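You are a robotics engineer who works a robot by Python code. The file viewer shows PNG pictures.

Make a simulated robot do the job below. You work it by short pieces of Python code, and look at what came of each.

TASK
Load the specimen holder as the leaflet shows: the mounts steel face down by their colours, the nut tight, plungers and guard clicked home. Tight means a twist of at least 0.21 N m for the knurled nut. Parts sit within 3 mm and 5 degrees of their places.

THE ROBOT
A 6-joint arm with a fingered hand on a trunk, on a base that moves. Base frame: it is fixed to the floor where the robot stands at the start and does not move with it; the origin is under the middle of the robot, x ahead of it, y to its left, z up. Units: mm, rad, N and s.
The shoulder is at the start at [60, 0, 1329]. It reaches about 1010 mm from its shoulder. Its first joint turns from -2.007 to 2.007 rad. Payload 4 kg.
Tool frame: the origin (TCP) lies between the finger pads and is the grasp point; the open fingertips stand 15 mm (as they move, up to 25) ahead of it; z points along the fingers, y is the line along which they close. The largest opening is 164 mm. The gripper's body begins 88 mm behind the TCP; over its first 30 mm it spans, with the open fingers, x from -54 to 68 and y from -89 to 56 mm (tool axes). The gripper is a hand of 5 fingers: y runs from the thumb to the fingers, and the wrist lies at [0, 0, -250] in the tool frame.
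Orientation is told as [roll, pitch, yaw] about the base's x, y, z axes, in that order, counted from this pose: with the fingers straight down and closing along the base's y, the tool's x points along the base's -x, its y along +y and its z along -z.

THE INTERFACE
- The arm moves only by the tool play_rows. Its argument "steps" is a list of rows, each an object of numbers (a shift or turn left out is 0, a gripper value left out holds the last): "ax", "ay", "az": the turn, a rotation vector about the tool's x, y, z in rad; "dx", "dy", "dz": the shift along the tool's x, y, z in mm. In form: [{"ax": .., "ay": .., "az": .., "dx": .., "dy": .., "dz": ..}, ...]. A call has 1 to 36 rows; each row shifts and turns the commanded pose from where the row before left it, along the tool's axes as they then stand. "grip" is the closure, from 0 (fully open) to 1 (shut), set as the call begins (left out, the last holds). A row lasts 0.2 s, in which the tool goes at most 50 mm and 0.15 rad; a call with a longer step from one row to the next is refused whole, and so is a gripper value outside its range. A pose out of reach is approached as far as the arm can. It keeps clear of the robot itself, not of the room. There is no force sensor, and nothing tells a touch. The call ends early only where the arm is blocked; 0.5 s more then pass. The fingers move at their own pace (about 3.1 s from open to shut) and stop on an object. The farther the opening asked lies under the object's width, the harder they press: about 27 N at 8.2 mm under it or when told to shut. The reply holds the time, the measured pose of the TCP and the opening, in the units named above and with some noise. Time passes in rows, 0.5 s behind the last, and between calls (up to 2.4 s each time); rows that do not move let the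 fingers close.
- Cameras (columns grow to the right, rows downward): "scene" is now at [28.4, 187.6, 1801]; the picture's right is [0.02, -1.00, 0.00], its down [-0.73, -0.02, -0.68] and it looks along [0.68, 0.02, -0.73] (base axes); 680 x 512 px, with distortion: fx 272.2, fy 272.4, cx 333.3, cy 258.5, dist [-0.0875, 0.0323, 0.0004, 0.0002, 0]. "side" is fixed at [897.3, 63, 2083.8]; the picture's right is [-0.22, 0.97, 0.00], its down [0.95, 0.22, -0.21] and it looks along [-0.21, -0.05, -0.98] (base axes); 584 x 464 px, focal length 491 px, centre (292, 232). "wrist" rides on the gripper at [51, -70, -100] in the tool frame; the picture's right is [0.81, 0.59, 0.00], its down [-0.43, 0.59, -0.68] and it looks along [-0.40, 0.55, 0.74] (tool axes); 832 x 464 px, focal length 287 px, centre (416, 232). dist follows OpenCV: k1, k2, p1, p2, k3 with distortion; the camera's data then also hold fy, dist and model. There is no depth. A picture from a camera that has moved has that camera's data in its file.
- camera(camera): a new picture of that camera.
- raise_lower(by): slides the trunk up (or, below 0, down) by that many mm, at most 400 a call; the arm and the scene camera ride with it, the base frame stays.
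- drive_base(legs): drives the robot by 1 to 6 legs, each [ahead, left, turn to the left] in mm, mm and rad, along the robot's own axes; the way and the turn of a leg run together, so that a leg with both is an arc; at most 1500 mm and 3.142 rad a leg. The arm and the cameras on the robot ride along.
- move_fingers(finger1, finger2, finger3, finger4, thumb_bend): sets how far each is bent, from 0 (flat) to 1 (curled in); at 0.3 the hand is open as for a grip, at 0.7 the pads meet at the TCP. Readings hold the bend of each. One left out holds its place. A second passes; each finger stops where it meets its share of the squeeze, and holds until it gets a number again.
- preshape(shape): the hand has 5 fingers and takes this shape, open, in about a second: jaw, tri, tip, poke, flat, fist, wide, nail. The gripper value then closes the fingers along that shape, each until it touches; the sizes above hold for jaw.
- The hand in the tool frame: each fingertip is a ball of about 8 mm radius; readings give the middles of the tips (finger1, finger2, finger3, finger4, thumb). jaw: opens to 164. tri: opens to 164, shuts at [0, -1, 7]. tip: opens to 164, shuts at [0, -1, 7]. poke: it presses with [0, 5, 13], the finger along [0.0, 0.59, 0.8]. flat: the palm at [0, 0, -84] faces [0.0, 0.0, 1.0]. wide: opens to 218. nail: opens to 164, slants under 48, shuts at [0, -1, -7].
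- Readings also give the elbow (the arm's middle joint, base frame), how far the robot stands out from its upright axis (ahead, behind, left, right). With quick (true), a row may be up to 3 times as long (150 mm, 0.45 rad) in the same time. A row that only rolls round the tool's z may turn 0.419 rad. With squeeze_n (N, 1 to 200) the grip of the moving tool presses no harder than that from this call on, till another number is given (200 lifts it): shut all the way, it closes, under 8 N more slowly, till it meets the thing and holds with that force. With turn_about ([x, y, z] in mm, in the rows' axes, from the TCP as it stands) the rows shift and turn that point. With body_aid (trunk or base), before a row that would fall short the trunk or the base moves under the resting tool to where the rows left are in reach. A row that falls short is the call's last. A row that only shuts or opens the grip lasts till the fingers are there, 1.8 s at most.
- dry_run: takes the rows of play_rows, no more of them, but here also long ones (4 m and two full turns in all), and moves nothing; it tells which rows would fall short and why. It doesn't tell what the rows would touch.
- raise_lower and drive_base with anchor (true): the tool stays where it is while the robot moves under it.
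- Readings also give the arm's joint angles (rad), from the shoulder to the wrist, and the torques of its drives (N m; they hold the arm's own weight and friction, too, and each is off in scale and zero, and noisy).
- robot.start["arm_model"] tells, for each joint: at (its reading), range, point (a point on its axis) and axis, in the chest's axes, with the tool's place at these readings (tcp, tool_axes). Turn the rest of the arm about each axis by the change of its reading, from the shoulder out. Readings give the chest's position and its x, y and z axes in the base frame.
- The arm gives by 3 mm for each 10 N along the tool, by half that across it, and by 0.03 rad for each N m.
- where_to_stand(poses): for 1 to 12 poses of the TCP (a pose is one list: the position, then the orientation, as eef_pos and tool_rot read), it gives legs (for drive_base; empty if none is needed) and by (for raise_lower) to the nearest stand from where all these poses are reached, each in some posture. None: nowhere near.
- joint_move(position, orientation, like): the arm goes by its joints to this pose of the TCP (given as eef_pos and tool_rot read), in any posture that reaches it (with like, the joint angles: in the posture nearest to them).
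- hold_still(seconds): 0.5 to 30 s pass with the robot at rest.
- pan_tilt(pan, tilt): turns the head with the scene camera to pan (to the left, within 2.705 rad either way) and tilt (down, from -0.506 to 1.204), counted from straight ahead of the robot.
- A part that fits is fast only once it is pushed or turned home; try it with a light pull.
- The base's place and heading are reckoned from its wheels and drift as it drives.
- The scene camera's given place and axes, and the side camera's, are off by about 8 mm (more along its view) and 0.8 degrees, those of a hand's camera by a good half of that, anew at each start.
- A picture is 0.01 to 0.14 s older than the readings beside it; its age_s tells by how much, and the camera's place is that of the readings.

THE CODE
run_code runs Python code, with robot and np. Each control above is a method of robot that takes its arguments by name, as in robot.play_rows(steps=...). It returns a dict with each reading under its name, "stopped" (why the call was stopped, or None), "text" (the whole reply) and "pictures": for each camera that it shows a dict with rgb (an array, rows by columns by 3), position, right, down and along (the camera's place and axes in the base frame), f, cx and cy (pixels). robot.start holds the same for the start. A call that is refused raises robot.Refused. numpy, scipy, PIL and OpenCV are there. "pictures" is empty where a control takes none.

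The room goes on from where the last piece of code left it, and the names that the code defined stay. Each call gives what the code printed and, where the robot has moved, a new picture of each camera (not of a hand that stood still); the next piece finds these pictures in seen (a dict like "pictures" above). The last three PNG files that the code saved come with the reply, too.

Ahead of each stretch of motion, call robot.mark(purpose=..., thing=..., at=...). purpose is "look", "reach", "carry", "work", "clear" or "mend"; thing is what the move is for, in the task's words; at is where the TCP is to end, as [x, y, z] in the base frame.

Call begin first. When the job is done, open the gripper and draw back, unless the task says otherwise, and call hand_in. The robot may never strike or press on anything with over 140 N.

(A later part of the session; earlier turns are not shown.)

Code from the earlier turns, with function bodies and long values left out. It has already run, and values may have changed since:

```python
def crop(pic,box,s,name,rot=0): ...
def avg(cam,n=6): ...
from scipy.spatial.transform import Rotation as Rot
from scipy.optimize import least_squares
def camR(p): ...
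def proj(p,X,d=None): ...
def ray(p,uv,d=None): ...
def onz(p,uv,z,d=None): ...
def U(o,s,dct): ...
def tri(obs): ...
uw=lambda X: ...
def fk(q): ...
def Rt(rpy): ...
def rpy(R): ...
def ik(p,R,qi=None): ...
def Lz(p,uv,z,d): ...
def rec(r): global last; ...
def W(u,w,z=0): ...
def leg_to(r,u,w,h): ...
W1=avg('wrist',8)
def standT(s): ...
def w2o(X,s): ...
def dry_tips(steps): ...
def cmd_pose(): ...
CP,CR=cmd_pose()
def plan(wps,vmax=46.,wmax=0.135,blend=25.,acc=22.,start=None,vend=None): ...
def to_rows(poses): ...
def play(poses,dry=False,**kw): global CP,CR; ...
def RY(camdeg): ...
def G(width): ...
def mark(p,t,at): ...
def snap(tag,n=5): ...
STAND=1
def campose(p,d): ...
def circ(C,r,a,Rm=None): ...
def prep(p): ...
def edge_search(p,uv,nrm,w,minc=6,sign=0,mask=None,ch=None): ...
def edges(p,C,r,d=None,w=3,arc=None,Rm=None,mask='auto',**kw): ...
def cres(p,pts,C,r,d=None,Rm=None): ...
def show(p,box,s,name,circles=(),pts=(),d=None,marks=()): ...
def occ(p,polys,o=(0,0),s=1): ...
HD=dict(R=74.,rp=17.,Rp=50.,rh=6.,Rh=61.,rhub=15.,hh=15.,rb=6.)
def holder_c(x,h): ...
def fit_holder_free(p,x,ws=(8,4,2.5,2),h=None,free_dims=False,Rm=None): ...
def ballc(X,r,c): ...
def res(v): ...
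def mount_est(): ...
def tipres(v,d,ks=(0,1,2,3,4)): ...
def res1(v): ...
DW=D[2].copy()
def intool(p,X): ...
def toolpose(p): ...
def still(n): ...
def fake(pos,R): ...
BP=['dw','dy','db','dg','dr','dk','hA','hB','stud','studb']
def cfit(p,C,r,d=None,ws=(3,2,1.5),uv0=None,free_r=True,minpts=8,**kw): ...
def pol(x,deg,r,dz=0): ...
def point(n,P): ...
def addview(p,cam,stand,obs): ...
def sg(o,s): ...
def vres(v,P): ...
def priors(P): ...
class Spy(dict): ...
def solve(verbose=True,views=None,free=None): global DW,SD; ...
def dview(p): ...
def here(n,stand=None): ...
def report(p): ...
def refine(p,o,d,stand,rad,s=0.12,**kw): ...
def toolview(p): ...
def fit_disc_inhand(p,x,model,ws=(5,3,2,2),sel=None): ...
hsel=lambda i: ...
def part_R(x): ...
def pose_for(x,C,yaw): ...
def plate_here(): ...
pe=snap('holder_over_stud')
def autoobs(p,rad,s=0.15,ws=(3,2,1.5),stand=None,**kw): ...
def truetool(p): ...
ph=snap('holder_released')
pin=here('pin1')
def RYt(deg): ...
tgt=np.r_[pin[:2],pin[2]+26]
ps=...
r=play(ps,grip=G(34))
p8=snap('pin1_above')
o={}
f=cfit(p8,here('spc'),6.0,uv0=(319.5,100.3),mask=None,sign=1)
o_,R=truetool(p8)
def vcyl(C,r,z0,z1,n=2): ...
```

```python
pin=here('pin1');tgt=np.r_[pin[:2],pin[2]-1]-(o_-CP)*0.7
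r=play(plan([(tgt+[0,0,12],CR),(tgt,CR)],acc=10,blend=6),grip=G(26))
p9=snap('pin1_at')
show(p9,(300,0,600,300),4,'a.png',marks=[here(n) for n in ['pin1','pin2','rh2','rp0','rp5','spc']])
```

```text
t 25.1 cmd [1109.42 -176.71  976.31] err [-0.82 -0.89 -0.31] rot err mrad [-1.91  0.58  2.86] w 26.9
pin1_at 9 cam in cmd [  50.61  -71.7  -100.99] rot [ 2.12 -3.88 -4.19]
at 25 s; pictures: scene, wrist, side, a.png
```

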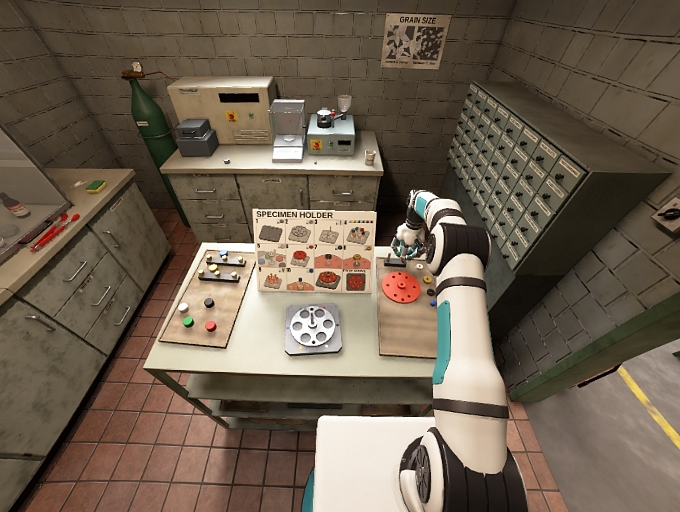

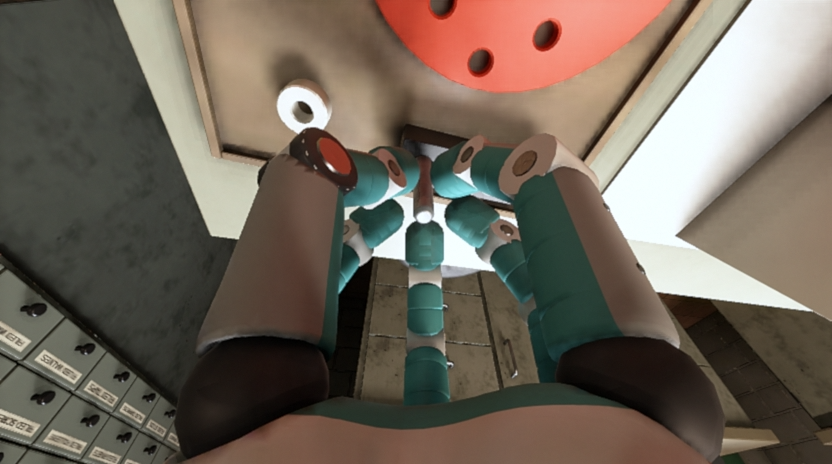

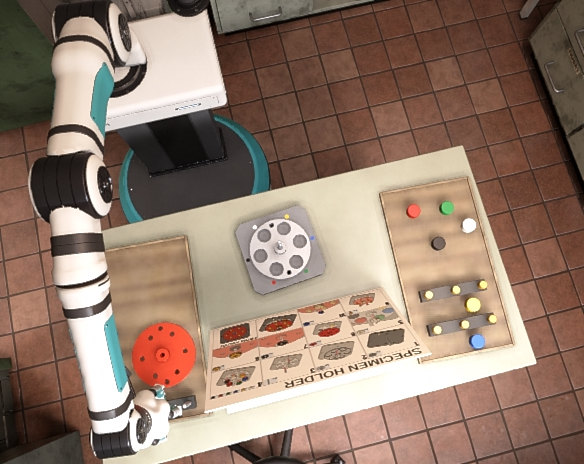

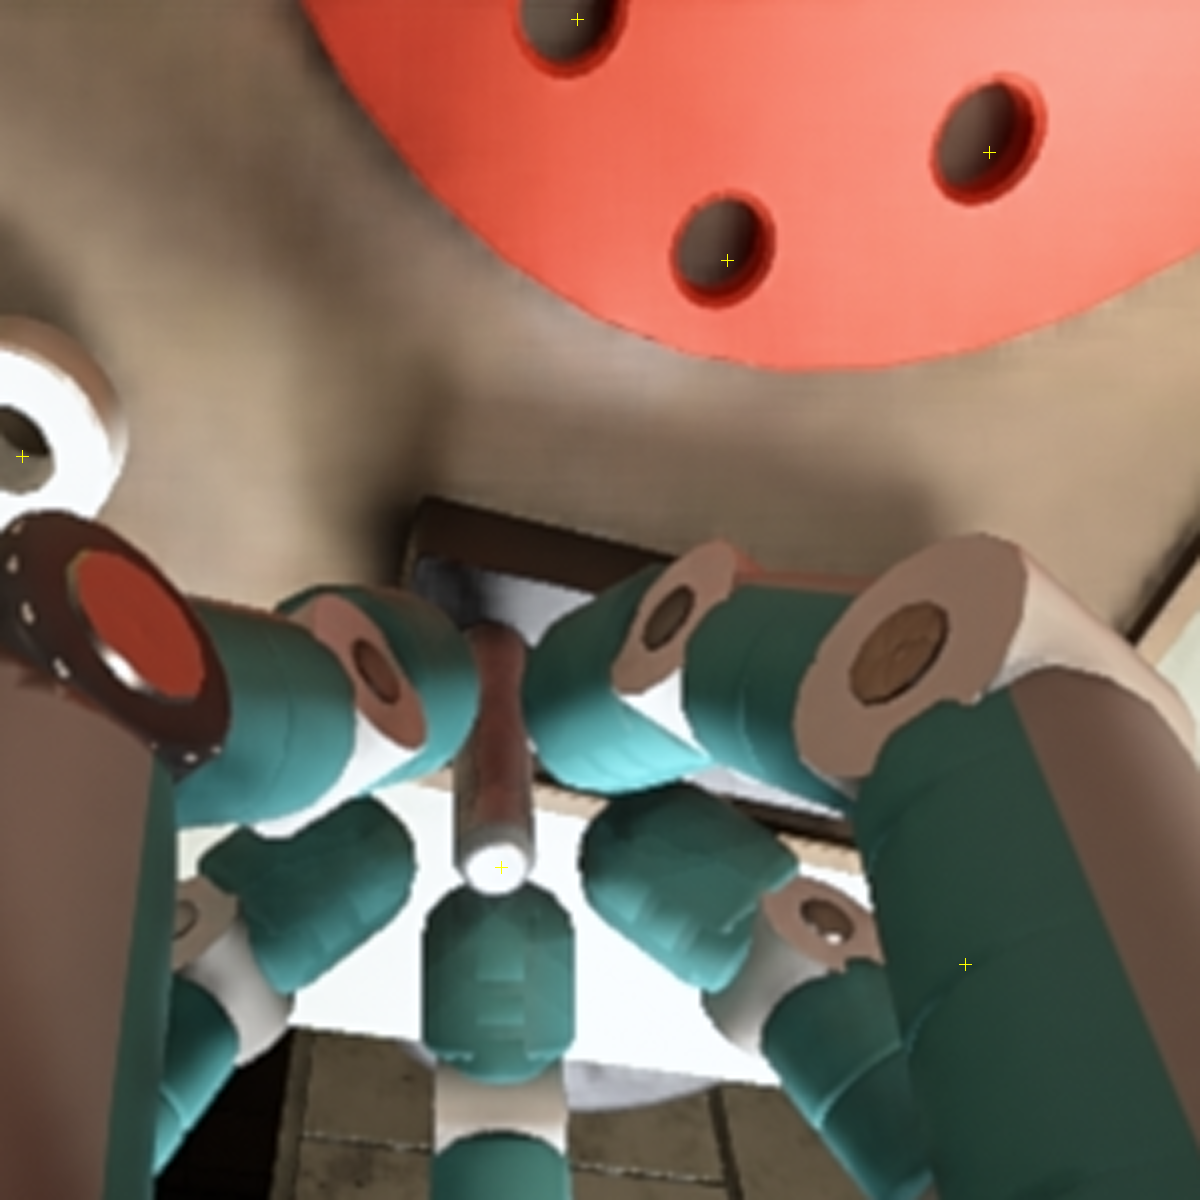

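```python
def redobs(p,uvs,s=0.25):
    o={}
    for n,uv in uvs.items():
        f=cfit(p,here(n),6.3,uv0=uv,mask=None,free_r=False,ws=(1.5,1.2),ch=(0,1,0.5),sign=1);o[n]=(*f[2],s if uv[1]>14 else 0.8)
    return o
o=redobs(p9,U((300,0),4,dict(rh2=(723,249),rp0=(988,138),rp5=(570,10))))
f=cfit(p9,here('spc'),5.5,uv0=(303,112),mask=None,sign=1);o['spc']=(*f[2],0.2)
o['pin1']=(300+496/4,868/4,0.3)
addview(p9,'DW',1,o);solve();report(p9)
o_,R=truetool(p9);e=R.T@(here('pin1')-o_);print(o_-CP,here('pin1'),'pin in tool',e)
```

```text
rms 0.5927910894697848 it 7 DW [-3.63  1.92  1.66] [-6.77 -1.71  1.73] sd [0.45 2.75 2.85] cam [  45.4   -70.15 -101.13]
dims [82.03 60.92 49.95 91.39 14.12 11.9 ]
pin1_at {'rh2': (0.2, 0.1), 'rp0': (-0.1, -0.0), 'rp5': (0.3, -0.3), 'spc': (-0.0, 0.0), 'pin1': (-0.1, -0.2)} (array([ 0.56, -0.09,  1.14]), array([-0.47, -0.1 ,  0.74]))
[-1.03 -0.51 -1.03] [1109.17 -177.87  976.58] pin in tool [-0.94 -0.4  -1.29]
at 25 s; pictures: none, as the robot has not moved
```

```python
t=CP+CR@np.array([-0.45,-0.35,0])
r=play([(t,CR)]*4,grip=1.0);print(r['fingertips'])
p10=snap('pin1_gripped')
show(p10,(340,40,520,280),5,'a.png')
```

```text
t 26.8 cmd [1109.75 -177.17  976.31] err [-0.65 -0.43 -0.61] rot err mrad [-1.91  0.58  2.86] w 2.9
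[[9.4, -1.7, 7.2], [4.9, 8.2, 7.0], [-6.1, 8.3, 6.8], [-9.2, -3.2, 6.1], [0.4, -9.3, 5.8]]
pin1_gripped 10 cam in cmd [  50.55  -71.3  -100.69] rot [ 1.5  -3.71 -4.21]
at 27 s; pictures: scene, wrist, side, a.png
```

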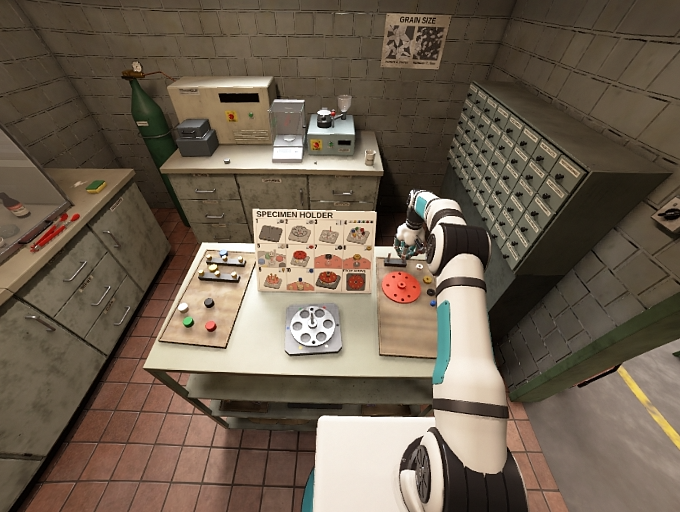

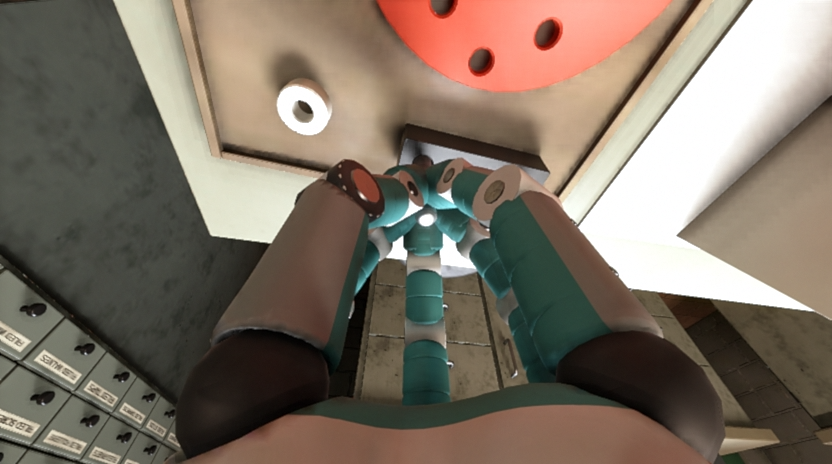

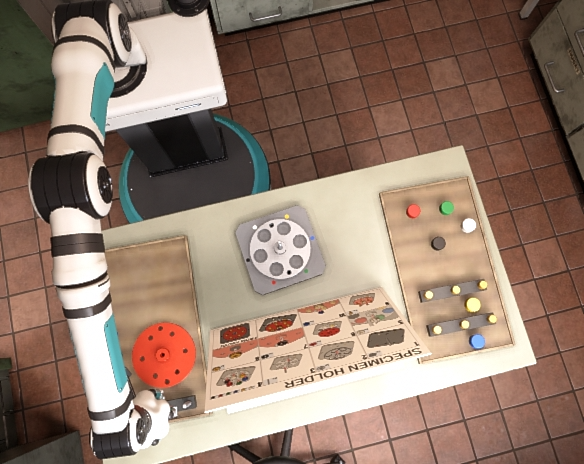

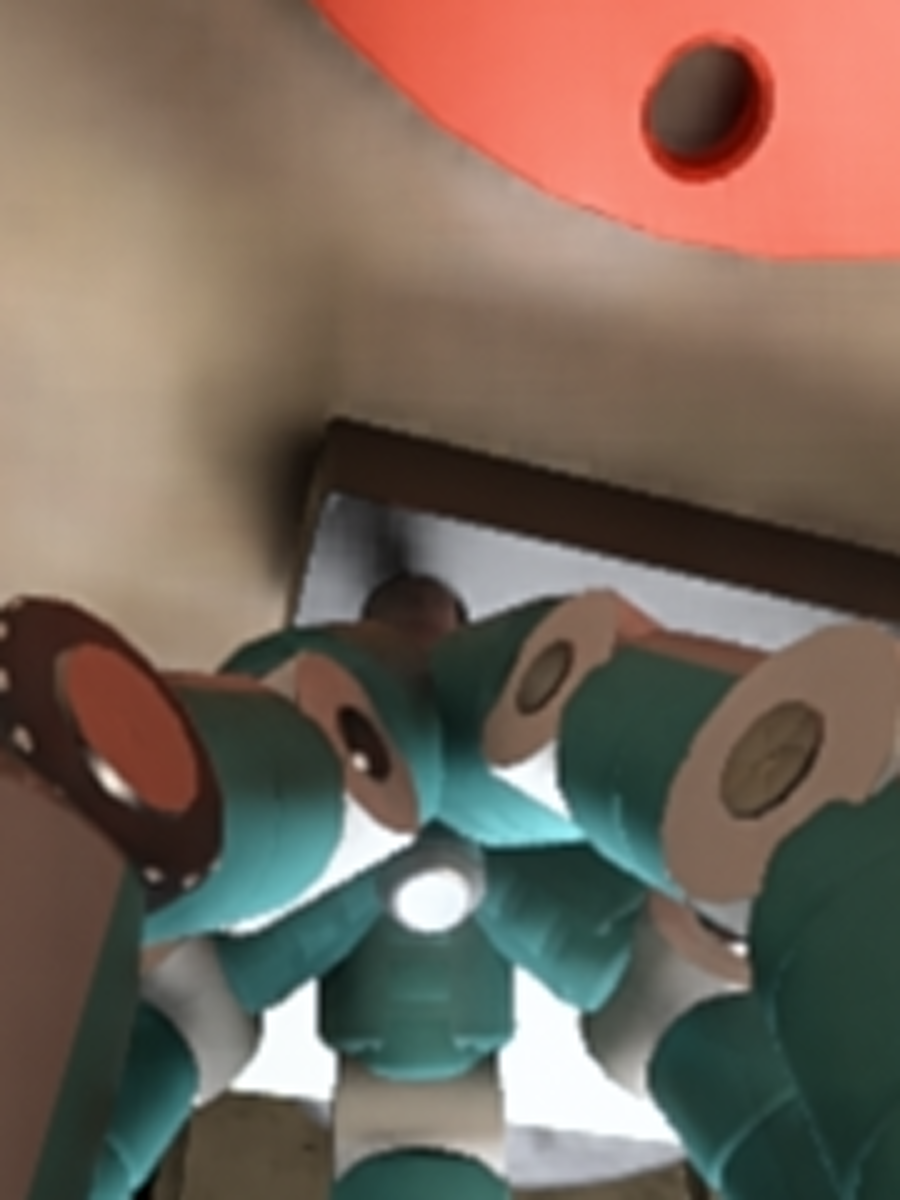

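```python
hB=here('hB');tgt=np.r_[hB[:2],1003]
mark('carry','guide pin',np.r_[hB[:2],975])
up=plan([(CP+[0,0,26],CR)],vmax=12,acc=6,vend=30)
ps=up+plan([(up[-1][0]+[0,0,26],CR,20),(W(690,-620,1028),RY(190),110),(tgt+W(0,-50,14),RY(185),30),(tgt,RY(185))],start=up[-1],acc=20)
print(np.array([uw(p[0]) for p in ps]))
r=play(ps)
p11=snap('pin1_hover');print(r['fingertips'])
show(p11,(280,0,580,280),4,'a.png',marks=[here(n) for n in BP])
```

```text
[[ 909.93 -659.52  980.45]
 [ 909.93 -659.52  990.49]
 [ 909.93 -659.52 1002.31]
 [ 909.91 -659.52 1015.64]
 [ 884.63 -654.97 1028.27]
 [ 841.52 -647.23 1028.21]
 [ 798.41 -639.48 1028.15]
 [ 756.6  -626.84 1027.87]
 [ 720.77 -602.14 1027.04]
 [ 697.41 -565.48 1025.62]
 [ 687.87 -522.93 1023.87]
 [ 686.29 -479.2  1022.01]
 [ 685.14 -435.46 1020.15]
 [ 683.98 -391.71 1018.28]
 [ 683.23 -348.31 1012.91]
 [ 683.19 -320.71 1005.57]
 [ 683.19 -311.54 1003.  ]]
t 30.6 cmd [ 750.24   30.79 1003.  ] err [ 0.66 -2.29 -2.1 ] rot err mrad [-5.39  0.02  3.12] w 2.9
pin1_hover 11 cam in cmd [ 47.42 -73.17 -98.7 ] rot [ 2.81 -5.74 -4.05]
[[8.2, -3.1, 6.7], [6.2, 7.6, 7.1], [-6.1, 8.3, 6.8], [-9.2, -3.2, 6.1], [0.4, -9.3, 5.8]]
at 31 s; pictures: scene, wrist, side, a.png
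```

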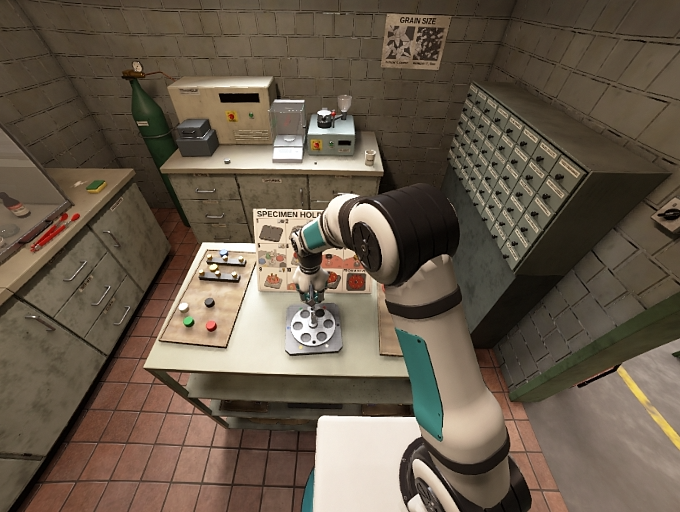

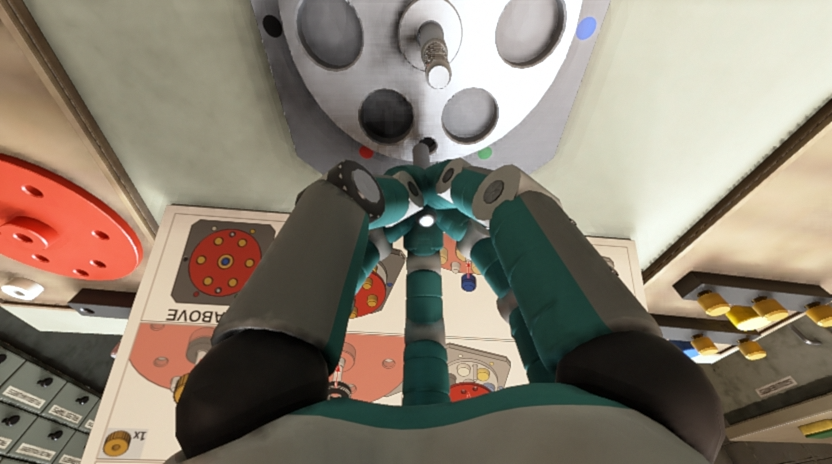

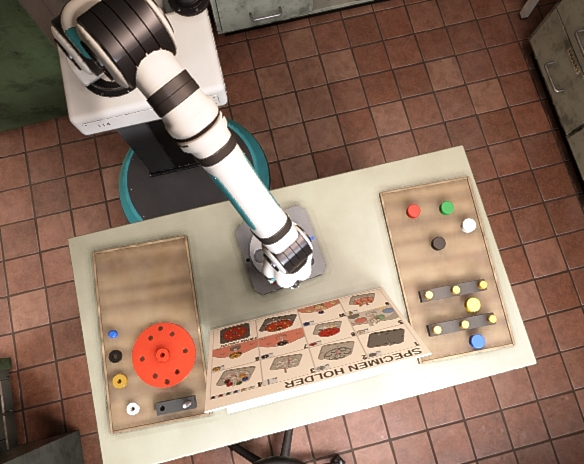

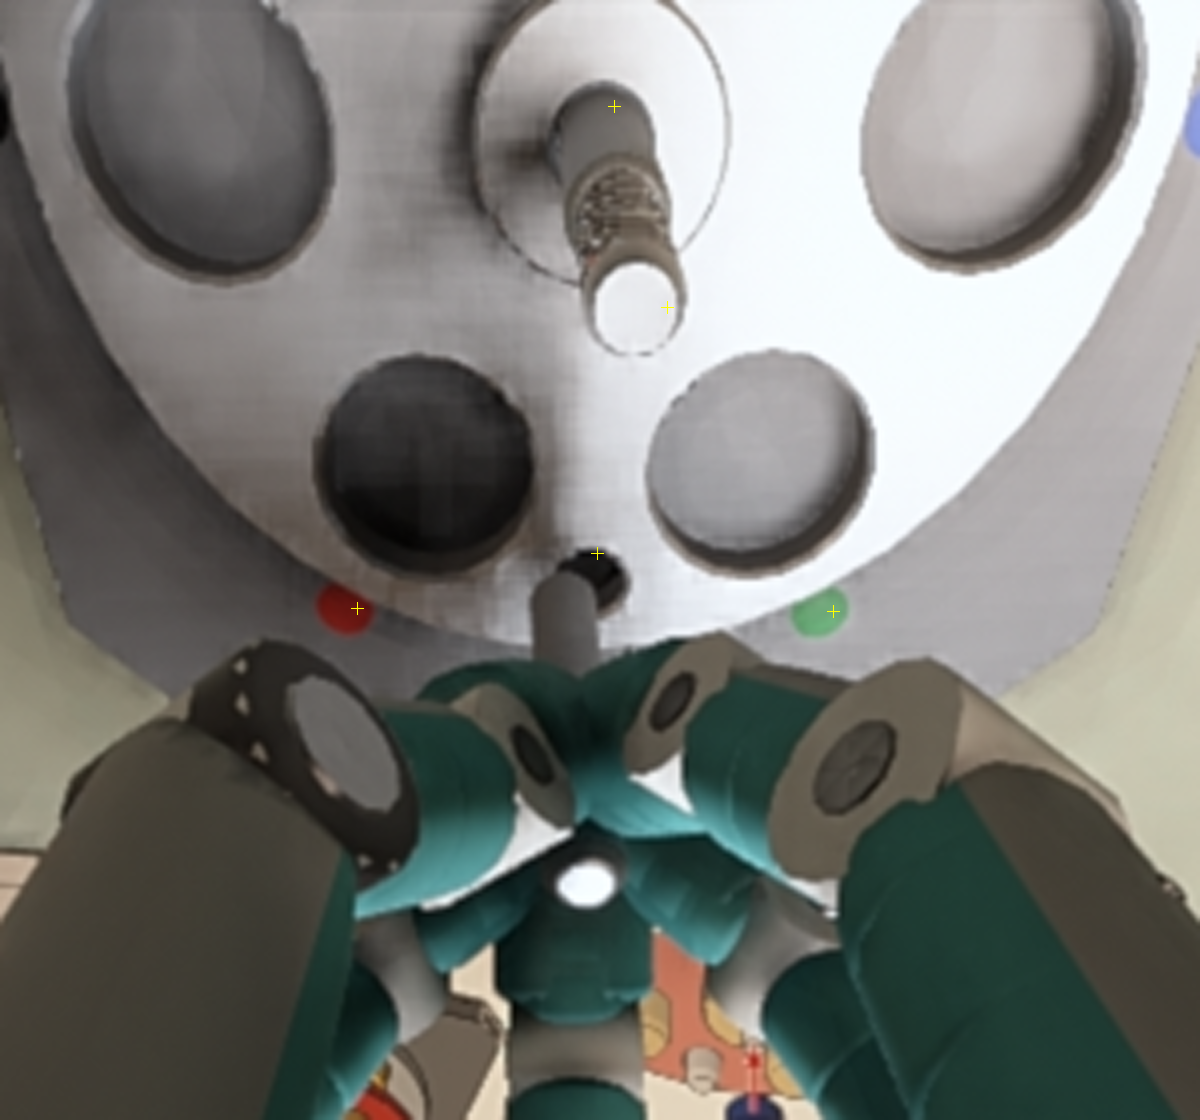

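```python
def dots(p,uvs,s=0.15,r=5.0):
    o={}
    for n,uv in uvs.items():
        f=cfit(p,here(n,p['stand']),r if n!='stud' else 3.0,uv0=uv,mask=None,free_r=False,ws=(2,1.5,1.2));o[n]=(*f[2],s if n!='stud' else 0.4)
        if f[4]>0.3: print('poor',n,f[4])
    return o
o=dots(p11,dict(dr=(366.3,151.8),dg=(485,152.5),db=(586.5,28),dk=(272,26),stud=(439,77)))
for n in('dr','dg'): o[n]=(*o[n][:2],0.3)
addview(p11,'DW',1,o);solve();report(p11)
o_,R=truetool(p11);print('true-cmd',o_-CP,Rot.from_matrix(R@CR.T).as_rotvec()*1000)
PL=plate_here();d=dview(p11)
occ(p11,[[(520,600),(600,570),(620,660),(760,620),(1200,700),(1200,1120),(0,1120),(0,700),(270,630),(520,660)],[(545,80),(660,80),(700,350),(570,350)]],(280,0),4)
def fit_holder(p,x,ws=(3,2,1.5),fixz=True,skip=(1,2)):
    d=dview(p);h=dict(HD);h['rp']=17.1;h['rh']=6.4
    for w in ws:
        E=[edges(p,C,r,d,w=w,sign=(-1 if i<2 else 1),minc=8,arc=((70,180) if i>2 else None)) if i not in skip else np.zeros((0,2)) for i,(C,r) in enumerate(holder_c(x,h))]
        def mk(v): return np.r_[v[:2],x[2] if fixz else v[2],v[3]],{**h,'rp':v[4],'R':v[5]}
        s=least_squares(lambda v:np.concatenate([cres(p,e,C,r,d) for e,(C,r) in zip(E,holder_c(*mk(v)))]),np.r_[x,h['rp'],h['R']],loss='cauchy',f_scale=0.4);x,h=mk(s.x)
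    return x,h,E
x1,h,E=fit_holder(p11,PL+[0,0,10,0],fixz=False);print(x1-PL,np.degrees(x1[3]-PL[3]),h['rp'],h['R'])
show(p11,(280,0,580,200),4,'a.png',holder_c(x1,h),E,d=d)
show(p11,(400,125,455,240),11,'b.png',holder_c(x1,h),E,d=d)
```

```text
poor dr 0.3064907806050655
rms 0.5930779879862798 it 7 DW [-3.62  1.99  1.55] [-6.43 -1.85  1.73] sd [0.45 2.75 2.84] cam [  45.43  -70.16 -101.26]
dims [82.   60.9  49.94 91.36 14.12 11.9 ]
pin1_hover {'dr': (0.0, 0.1), 'dg': (0.0, -0.1), 'db': (-0.0, -0.0), 'dk': (-0.0, -0.0), 'stud': (0.0, 0.1)} (array([ 2.  ,  0.48, -0.98]), array([ 0.77, -0.  , -0.04]))
true-cmd [-0.26 -2.49 -1.44] [-5.12 -1.62  3.71]
[ 0.13 -0.22 10.76  0.01] 0.6408843047904765 16.82006396057459 72.47584187759468
at 31 s; pictures: a.png, b.png
```

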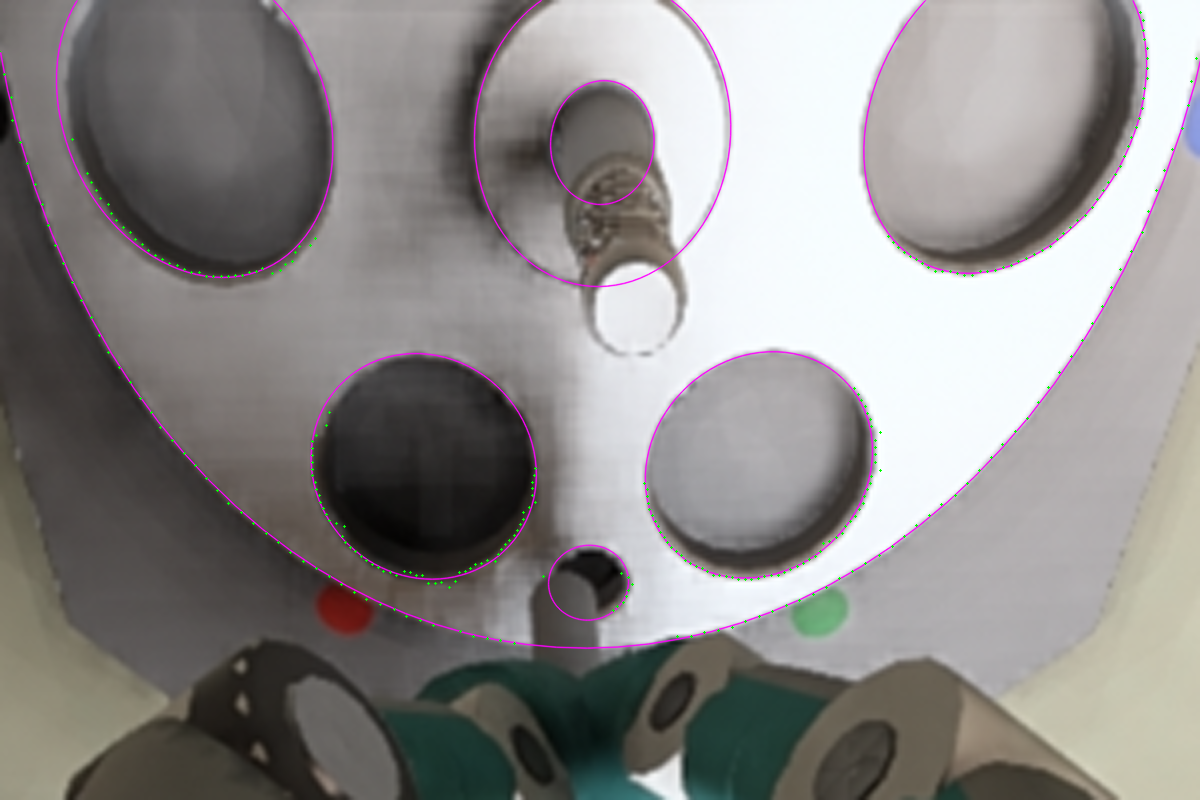

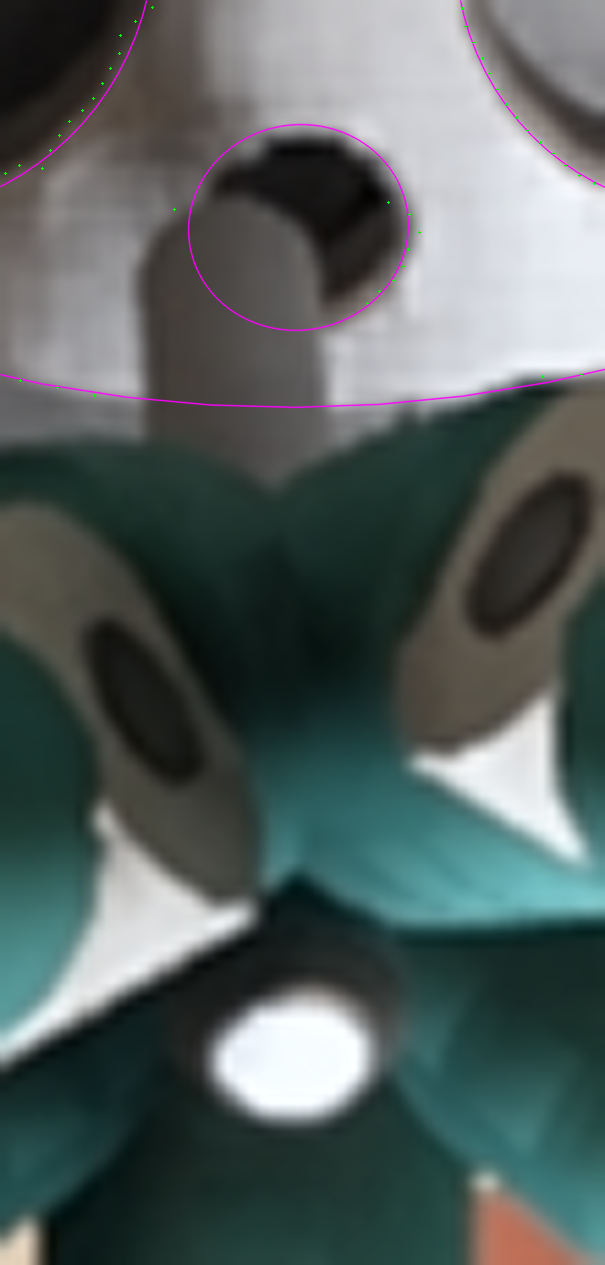

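```python
def rays(q,pts,d=None):
    c,R=campose(q,DW if d is None else d);pts=np.reshape(pts,(-1,2))
    V=np.c_[(pts[:,0]-416)/287.2,(pts[:,1]-232)/287.2,np.ones(len(pts))]@R.T
    return c,V/np.linalg.norm(V,axis=1)[:,None]
def frame_z(a):
    a=a/np.linalg.norm(a);x=np.cross([0,1.,0],a);x/=np.linalg.norm(x);return np.c_[x,np.cross(a,x),a]
def side_edges(q,A,B,r,d=None,w=2,n=14,minc=5,mask=None):
    "silhouette points of the cylinder A-B"
    d=DW if d is None else d;c,_=campose(q,d);a=(B-A)/np.linalg.norm(B-A);out=[]
    X=A+np.linspace(0,1,n)[:,None]*(B-A);nn=np.cross(a,A-c);nn/=np.linalg.norm(nn)
    for s in(1,-1):
        uv=proj(q,X+s*r*nn,d);nr=uv-proj(q,X,d);nr/=np.linalg.norm(nr,axis=1)[:,None]
        out.append(edge_search(q,uv,nr,w,minc=minc,mask=mask))
    return np.vstack(out)
def side_res(q,pts,A,a,r,d=None):
    if len(pts)==0: return np.zeros(0)
    c,V=rays(q,pts,d);N=np.cross(V,a);N/=np.linalg.norm(N,axis=1)[:,None]
    return (np.abs(N@(A-c))-r)*287.2/np.linalg.norm(A-c)
HC=np.array([-0.25,0.1,11.])
def fit_pin(p,top_uv,tip_uv,ztop=-1.3,L=63.4,sL=1.5):
    q=toolview(p)
    f=cfit(q,np.array([0,0,ztop]),3.35,uv0=top_uv,mask=None,sign=-1,ws=(1.5,1.2));tuv=np.array(f[2])
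    T=f[0];B=onz(q,tip_uv,ztop+L,DW);x=np.r_[T,B]
    for w in (2.5,1.5,1.5):
        T,B=x[:3],x[3:];a=(B-T)/np.linalg.norm(B-T);Rm=frame_z(a)
        Es=side_edges(q,B-a*11,B-a*1,5.,w=w);Ec=edges(q,B,5.,w=w,arc=(0,75),Rm=Rm,mask=None,minc=5)
        def res(v):
            T,B=v[:3],v[3:];l=np.linalg.norm(B-T);a=(B-T)/l;G_=T+a*(HC[2]-T[2])/a[2]
            return np.r_[(proj(q,T,DW)[0]-tuv)/0.3,side_res(q,Es,B,a,5.)/0.8,cres(q,Ec,B,5.,Rm=frame_z(a))/0.5,(l-L)/sL,(T[2]-ztop)/1.0,(G_-HC)[:2]/0.5]
        s=least_squares(res,x,loss='soft_l1');x=s.x
    T,B=x[:3],x[3:];a=(B-T)/np.linalg.norm(B-T)
    print('top',T,'low',B,'len',np.linalg.norm(B-T),'tilt deg',np.degrees(a[:2]),'sd',np.sqrt(np.diag(np.linalg.inv(s.jac.T@s.jac)))[3:])
    show(q,(400,125,455,240),10,'b.png',[(B,5,frame_z(a)),(T,3.35,frame_z(a))],[Es,Ec])
    return T,B,a
T,B,a=fit_pin(p11,(426.5,221),(421,150.5))
o_,R=truetool(p11)
holeB=np.r_[0.5*(pol(x1,0,HD['Rh'])[:2]+here('hB')[:2]),x1[2]]
print('tip',o_+R@B,'axis',R@a,'hole',holeB)
```

```text
top [-0.48  0.96 -3.45] low [-0.88 -1.56 60.01] len 63.515166303989645 tilt deg [-0.35 -2.27] sd [0.4  0.57 1.41]
tip [750.31  26.22 941.55] axis [-0.01 -0.04 -1.  ] hole [750.2   30.83 930.42]
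at 31 s; pictures: b.png
```

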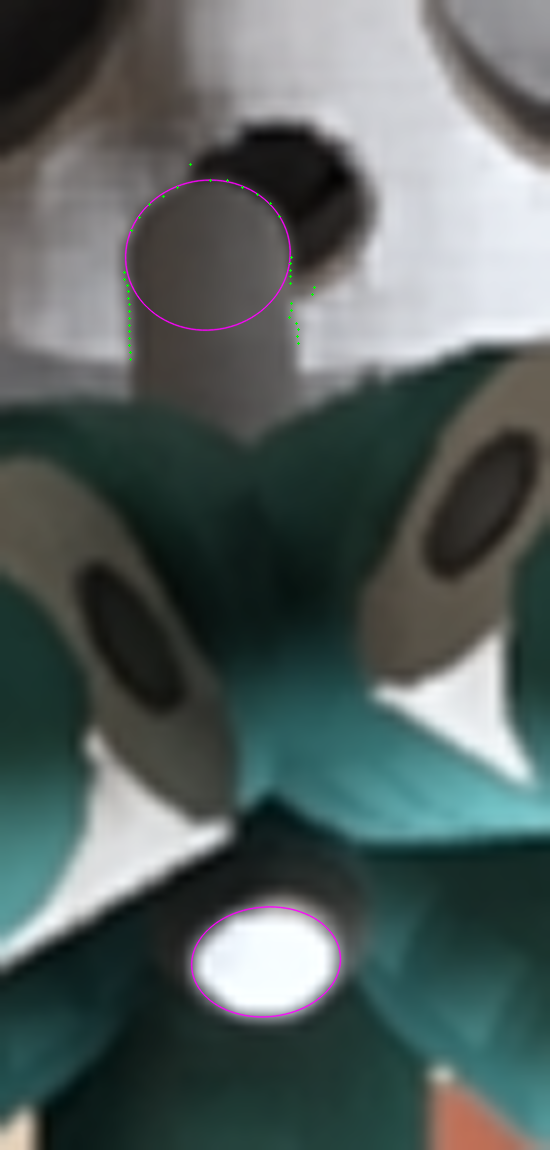

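```python
def align(p,B,a,target,k=1.0):
    "commanded pose that puts the tool point B at target with the axis a straight down, going by what picture p shows"
    o_,R=truetool(p);aw=R@a;dR=Rot.from_rotvec(k*np.cross(aw,[0,0,-1.])).as_matrix()
    Rn=dR@R;on=np.array(target)-Rn@B
    return p['CP']+(on-o_),dR@p['CR']
t,Rn=align(p11,B,a,holeB+[0,0,4.5],k=0.85)
r=play(plan([(t,Rn)],acc=5))
p12=snap('pin1_hover2')
def auto_dots(p,ns,ws=(5,3,1.5,1.2),part=()):
    o={}
    for n in ns:
        X=here(n,p['stand']);uv=proj(p,X,DW)[0]
        if not(0<uv[0]<832 and 0<uv[1]<464): continue
        f=cfit(p,X,5.0 if n!='stud' else 3.0,mask=None,free_r=False,ws=ws,ch=CH.get(n),sign=1 if n in CH else 0)
        if f and f[4]<0.45: o[n]=(*f[2],0.4 if n=='stud' else 0.3 if n in part else 0.15)
        else: print('no',n,f and f[4])
    return o
CH=dict(dr=(-1,.5,.5),dg=(.5,-1,.5),db=(.5,.5,-1),dy=(-.5,-.5,1),dk=(.33,.33,.33))
o=auto_dots(p12,['dr','dg','db','dk'],part=('dr','dg'));addview(p12,'DW',1,o);solve(False);report(p12)
show(p12,(280,0,600,240),4,'a.png',marks=[here(n) for n in BP],d=dview(p12))
T2,B2,a2=fit_pin(p12,(426.5,221),(421,150.5))
o_,R=truetool(p12);print('true-cmd',o_-CP,'tip',o_+R@B2,'axis',R@a2,'hole',here('hB'),holeB)
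```

```text
t 31.7 cmd [749.75  33.15 996.4 ] err [ 0.95 -1.35 -0.1 ] rot err mrad [-1.58 -0.76  4.98] w 2.9
pin1_hover2 12 cam in cmd [  47.12  -68.31 -100.62] rot [-0.35 -5.03 -2.56]
pin1_hover2 {'dr': (0.2, -0.1), 'dg': (0.2, -0.0), 'db': (-0.0, 0.0), 'dk': (-0.0, 0.0)} (array([ 0.09, -2.06, -1.23]), array([ 1.07,  0.26, -0.91]))
top [-0.63  1.15 -3.67] low [-1.22 -1.31 60.49] len 64.21124012122826 tilt deg [-0.53 -2.19] sd [0.48 0.69 1.69]
true-cmd [ 1.22 -0.55 -0.9 ] tip [752.13  33.06 934.99] axis [ 0. -0. -1.] hole [750.58  30.77 920.1 ] [750.2   30.83 930.42]
at 32 s; pictures: scene, wrist, side, a.png, b.png
```

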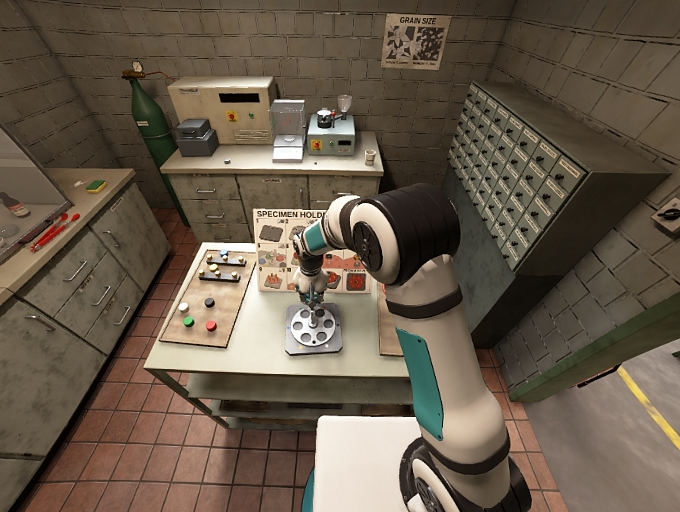

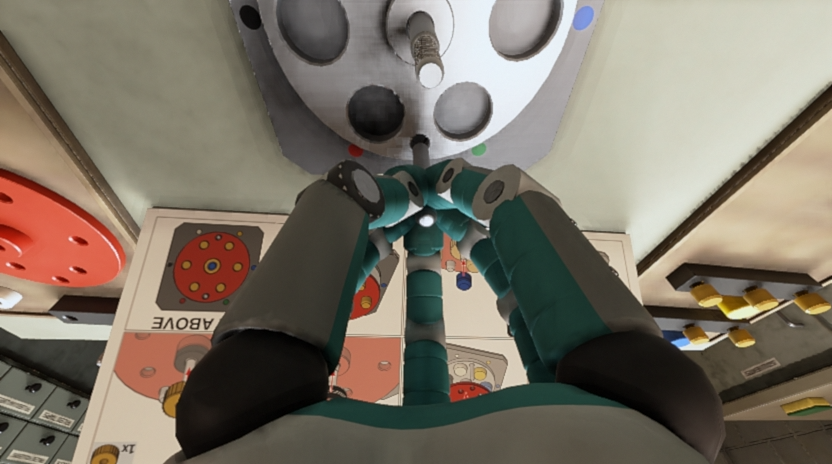

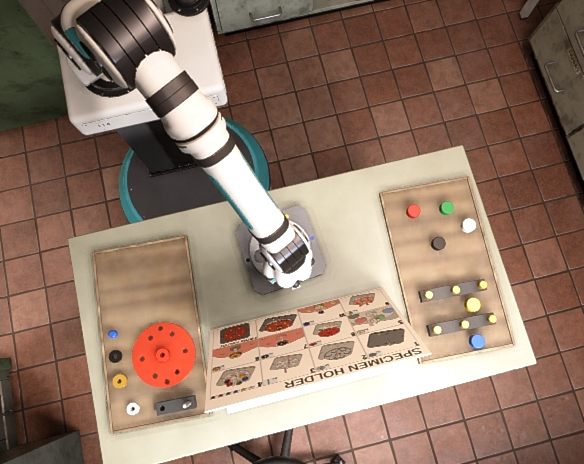

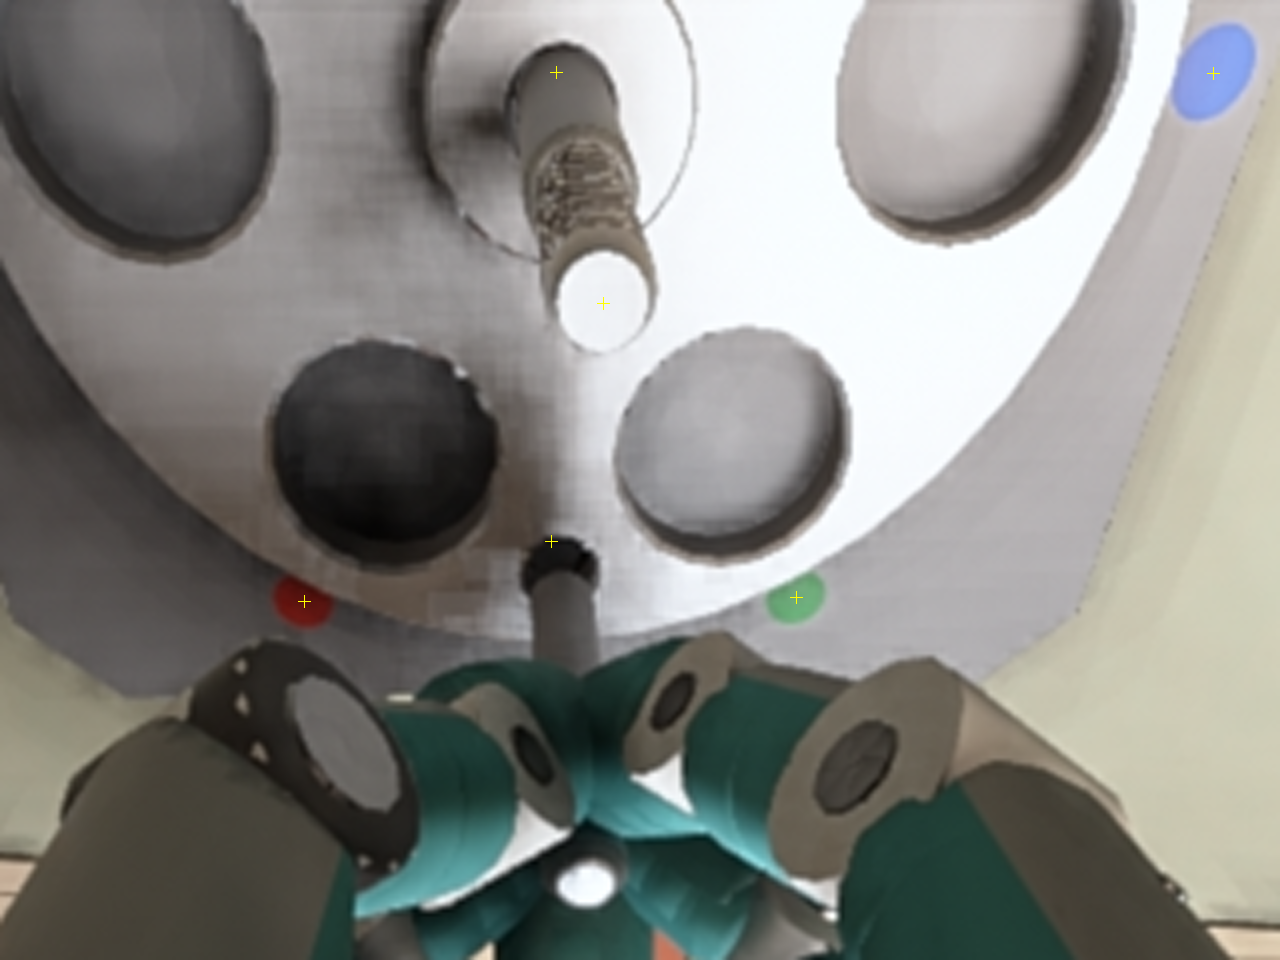

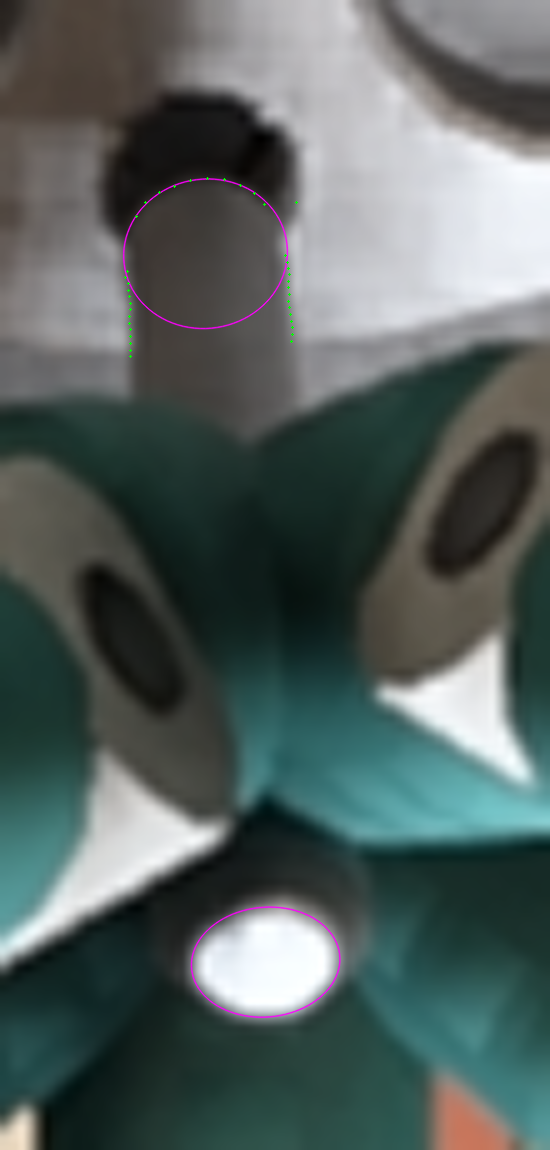

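```python
HOFF=np.r_[x1[:2]-PL[:2],10.2,x1[3]-PL[3]]
def holder_here(): return plate_here()+HOFF
def pinhole(deg):
    a=pol(holder_here(),deg,HD['Rh']);b=pol(plate_here(),deg,HD['Rh']);return np.r_[(a+b)[:2]/2,a[2]]
Bm=(B+B2)/2
err=pinhole(0)-(o_+R@Bm);print(err)
t1=CP+np.r_[err[:2]*0.85,-1.0]
r=play([(t1,CR),(t1+[0,0,-1],CR),(t1+[0,0,-3.5],CR),(t1+[0,0,-6],CR),(t1+[0,0,-8.5],CR)])
p13=snap('pin1_in')
o=auto_dots(p13,['dr','dg','db','dk'],part=('dr','dg'));addview(p13,'DW',1,o);solve(False);report(p13)
o_,R=truetool(p13);print('true-cmd',o_-CP,'tip if unmoved',o_+R@Bm,'hole',pinhole(0),r['joint torques'])
show(p13,(380,110,480,240),9,'a.png',[(pinhole(0),6.4),(o_+R@Bm,5),(o_+R@T2,3.35)],d=dview(p13))
```

```text
[-1.4  -2.01 -4.93]
t 33.0 cmd [748.56  31.44 986.9 ] err [ 0.24 -0.34 -1.  ] rot err mrad [-1.58 -0.76  2.98] w 2.9
pin1_in 13 cam in cmd [ 49.75 -71.18 -98.7 ] rot [-1.74 -4.11 -5.61]
pin1_in {'dr': (2.3, -1.4), 'dg': (0.3, -0.0), 'db': (-0.0, 0.0), 'dk': (-0.0, -0.0)} (array([-0.32,  0.83, -0.46]), array([-0.03, -1.65,  1.05]))
true-cmd [ 0.21 -0.9  -1.3 ] tip if unmoved [749.76  31.07 925.33] hole [750.43  31.06 930.11] [1.99, -21.33, 0.96, -8.32, 0.09, 0.08, -0.05]
at 33 s; pictures: scene, wrist, side, a.png
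```

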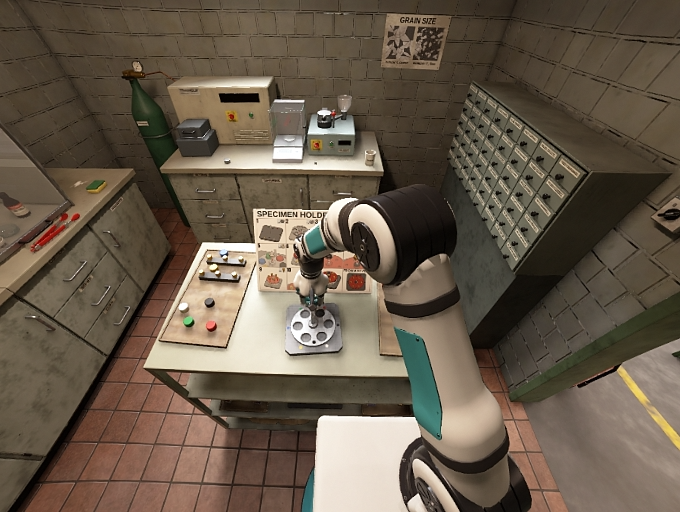

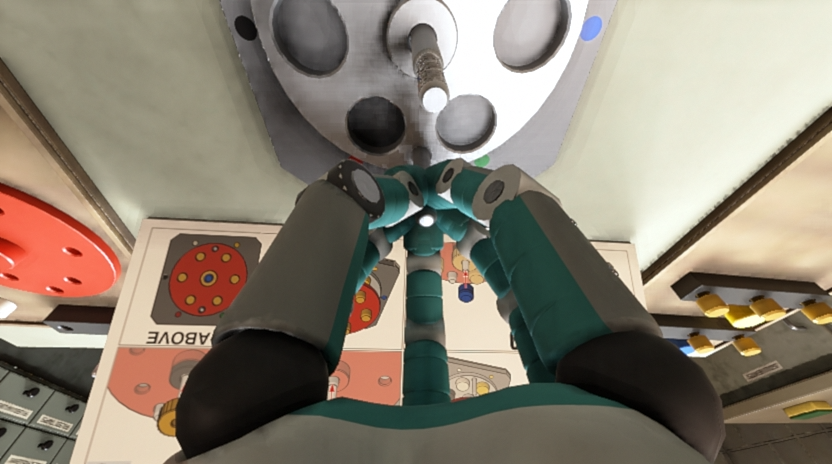

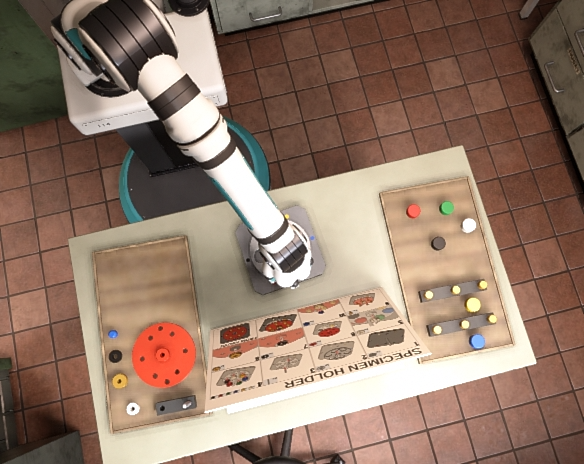

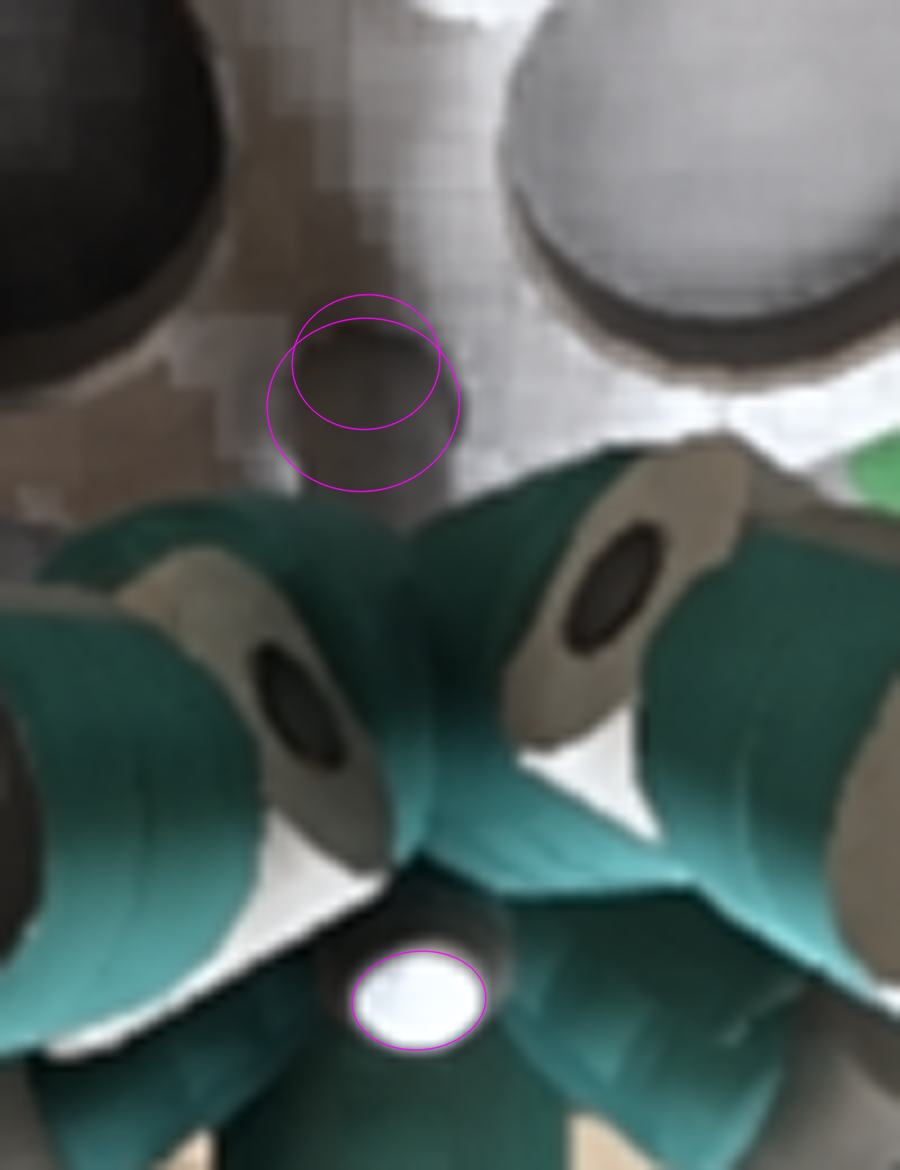

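```python
p13['view']['obs'].pop('dr')
t1=CP+[0.3,0,0]
r=play([(t1+[0,0,-z],CR) for z in (2.5,5,8,11,14,17)])
def pinstate(tag):
    p=snap(tag)
    o=auto_dots(p,['db','dk','dy','dw','stud']);addview(p,'DW',STAND,o);solve(False);report(p)
    o_,R=truetool(p);q=toolview(p)
    f=cfit(q,np.array([0,0,-3.5]),3.35,uv0=(426.5,222),mask=None,sign=-1,ws=(3,1.5,1.2))
    print('true-cmd',o_-CP,'top px',f[2],'torques',last['joint torques'])
    return p,f[2]
p14,uv=pinstate('pin1_down')
c,v=ray(p14,uv,dview(p14));h=pinhole(0);t=np.linalg.lstsq(v[:2,None],h[:2]-c[:2],rcond=None)[0][0];print('pin top',c+v*t,h)
show(p14,(330,40,530,260),5,'a.png',marks=[here(n) for n in BP],d=dview(p14))
```

```text
t 34.5 cmd [748.86  31.44 969.9 ] err [ 0.34 -0.14  0.1 ] rot err mrad [-1.95 -1.69  3.98] w 3.0
pin1_down 14 cam in cmd [ 49.93 -71.01 -99.1 ] rot [ 0.06 -5.88 -4.97]
pin1_down {'db': (0.0, 0.0), 'dk': (-0.0, -0.0), 'stud': (0.0, -0.0)} (array([ 0.5 ,  1.3 , -0.64]), array([-0.31, -1.18,  0.86]))
true-cmd [-0.02 -0.11 -0.44] top px (np.float64(426.0387545412621), np.float64(221.83487443538596)) torques [1.04, -20.12, 0.62, -6.86, 0.21, 0.19, 0.0]
pin top [749.86  31.77 973.41] [750.41  31.02 929.71]
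at 35 s; pictures: scene, wrist, side, a.png
```

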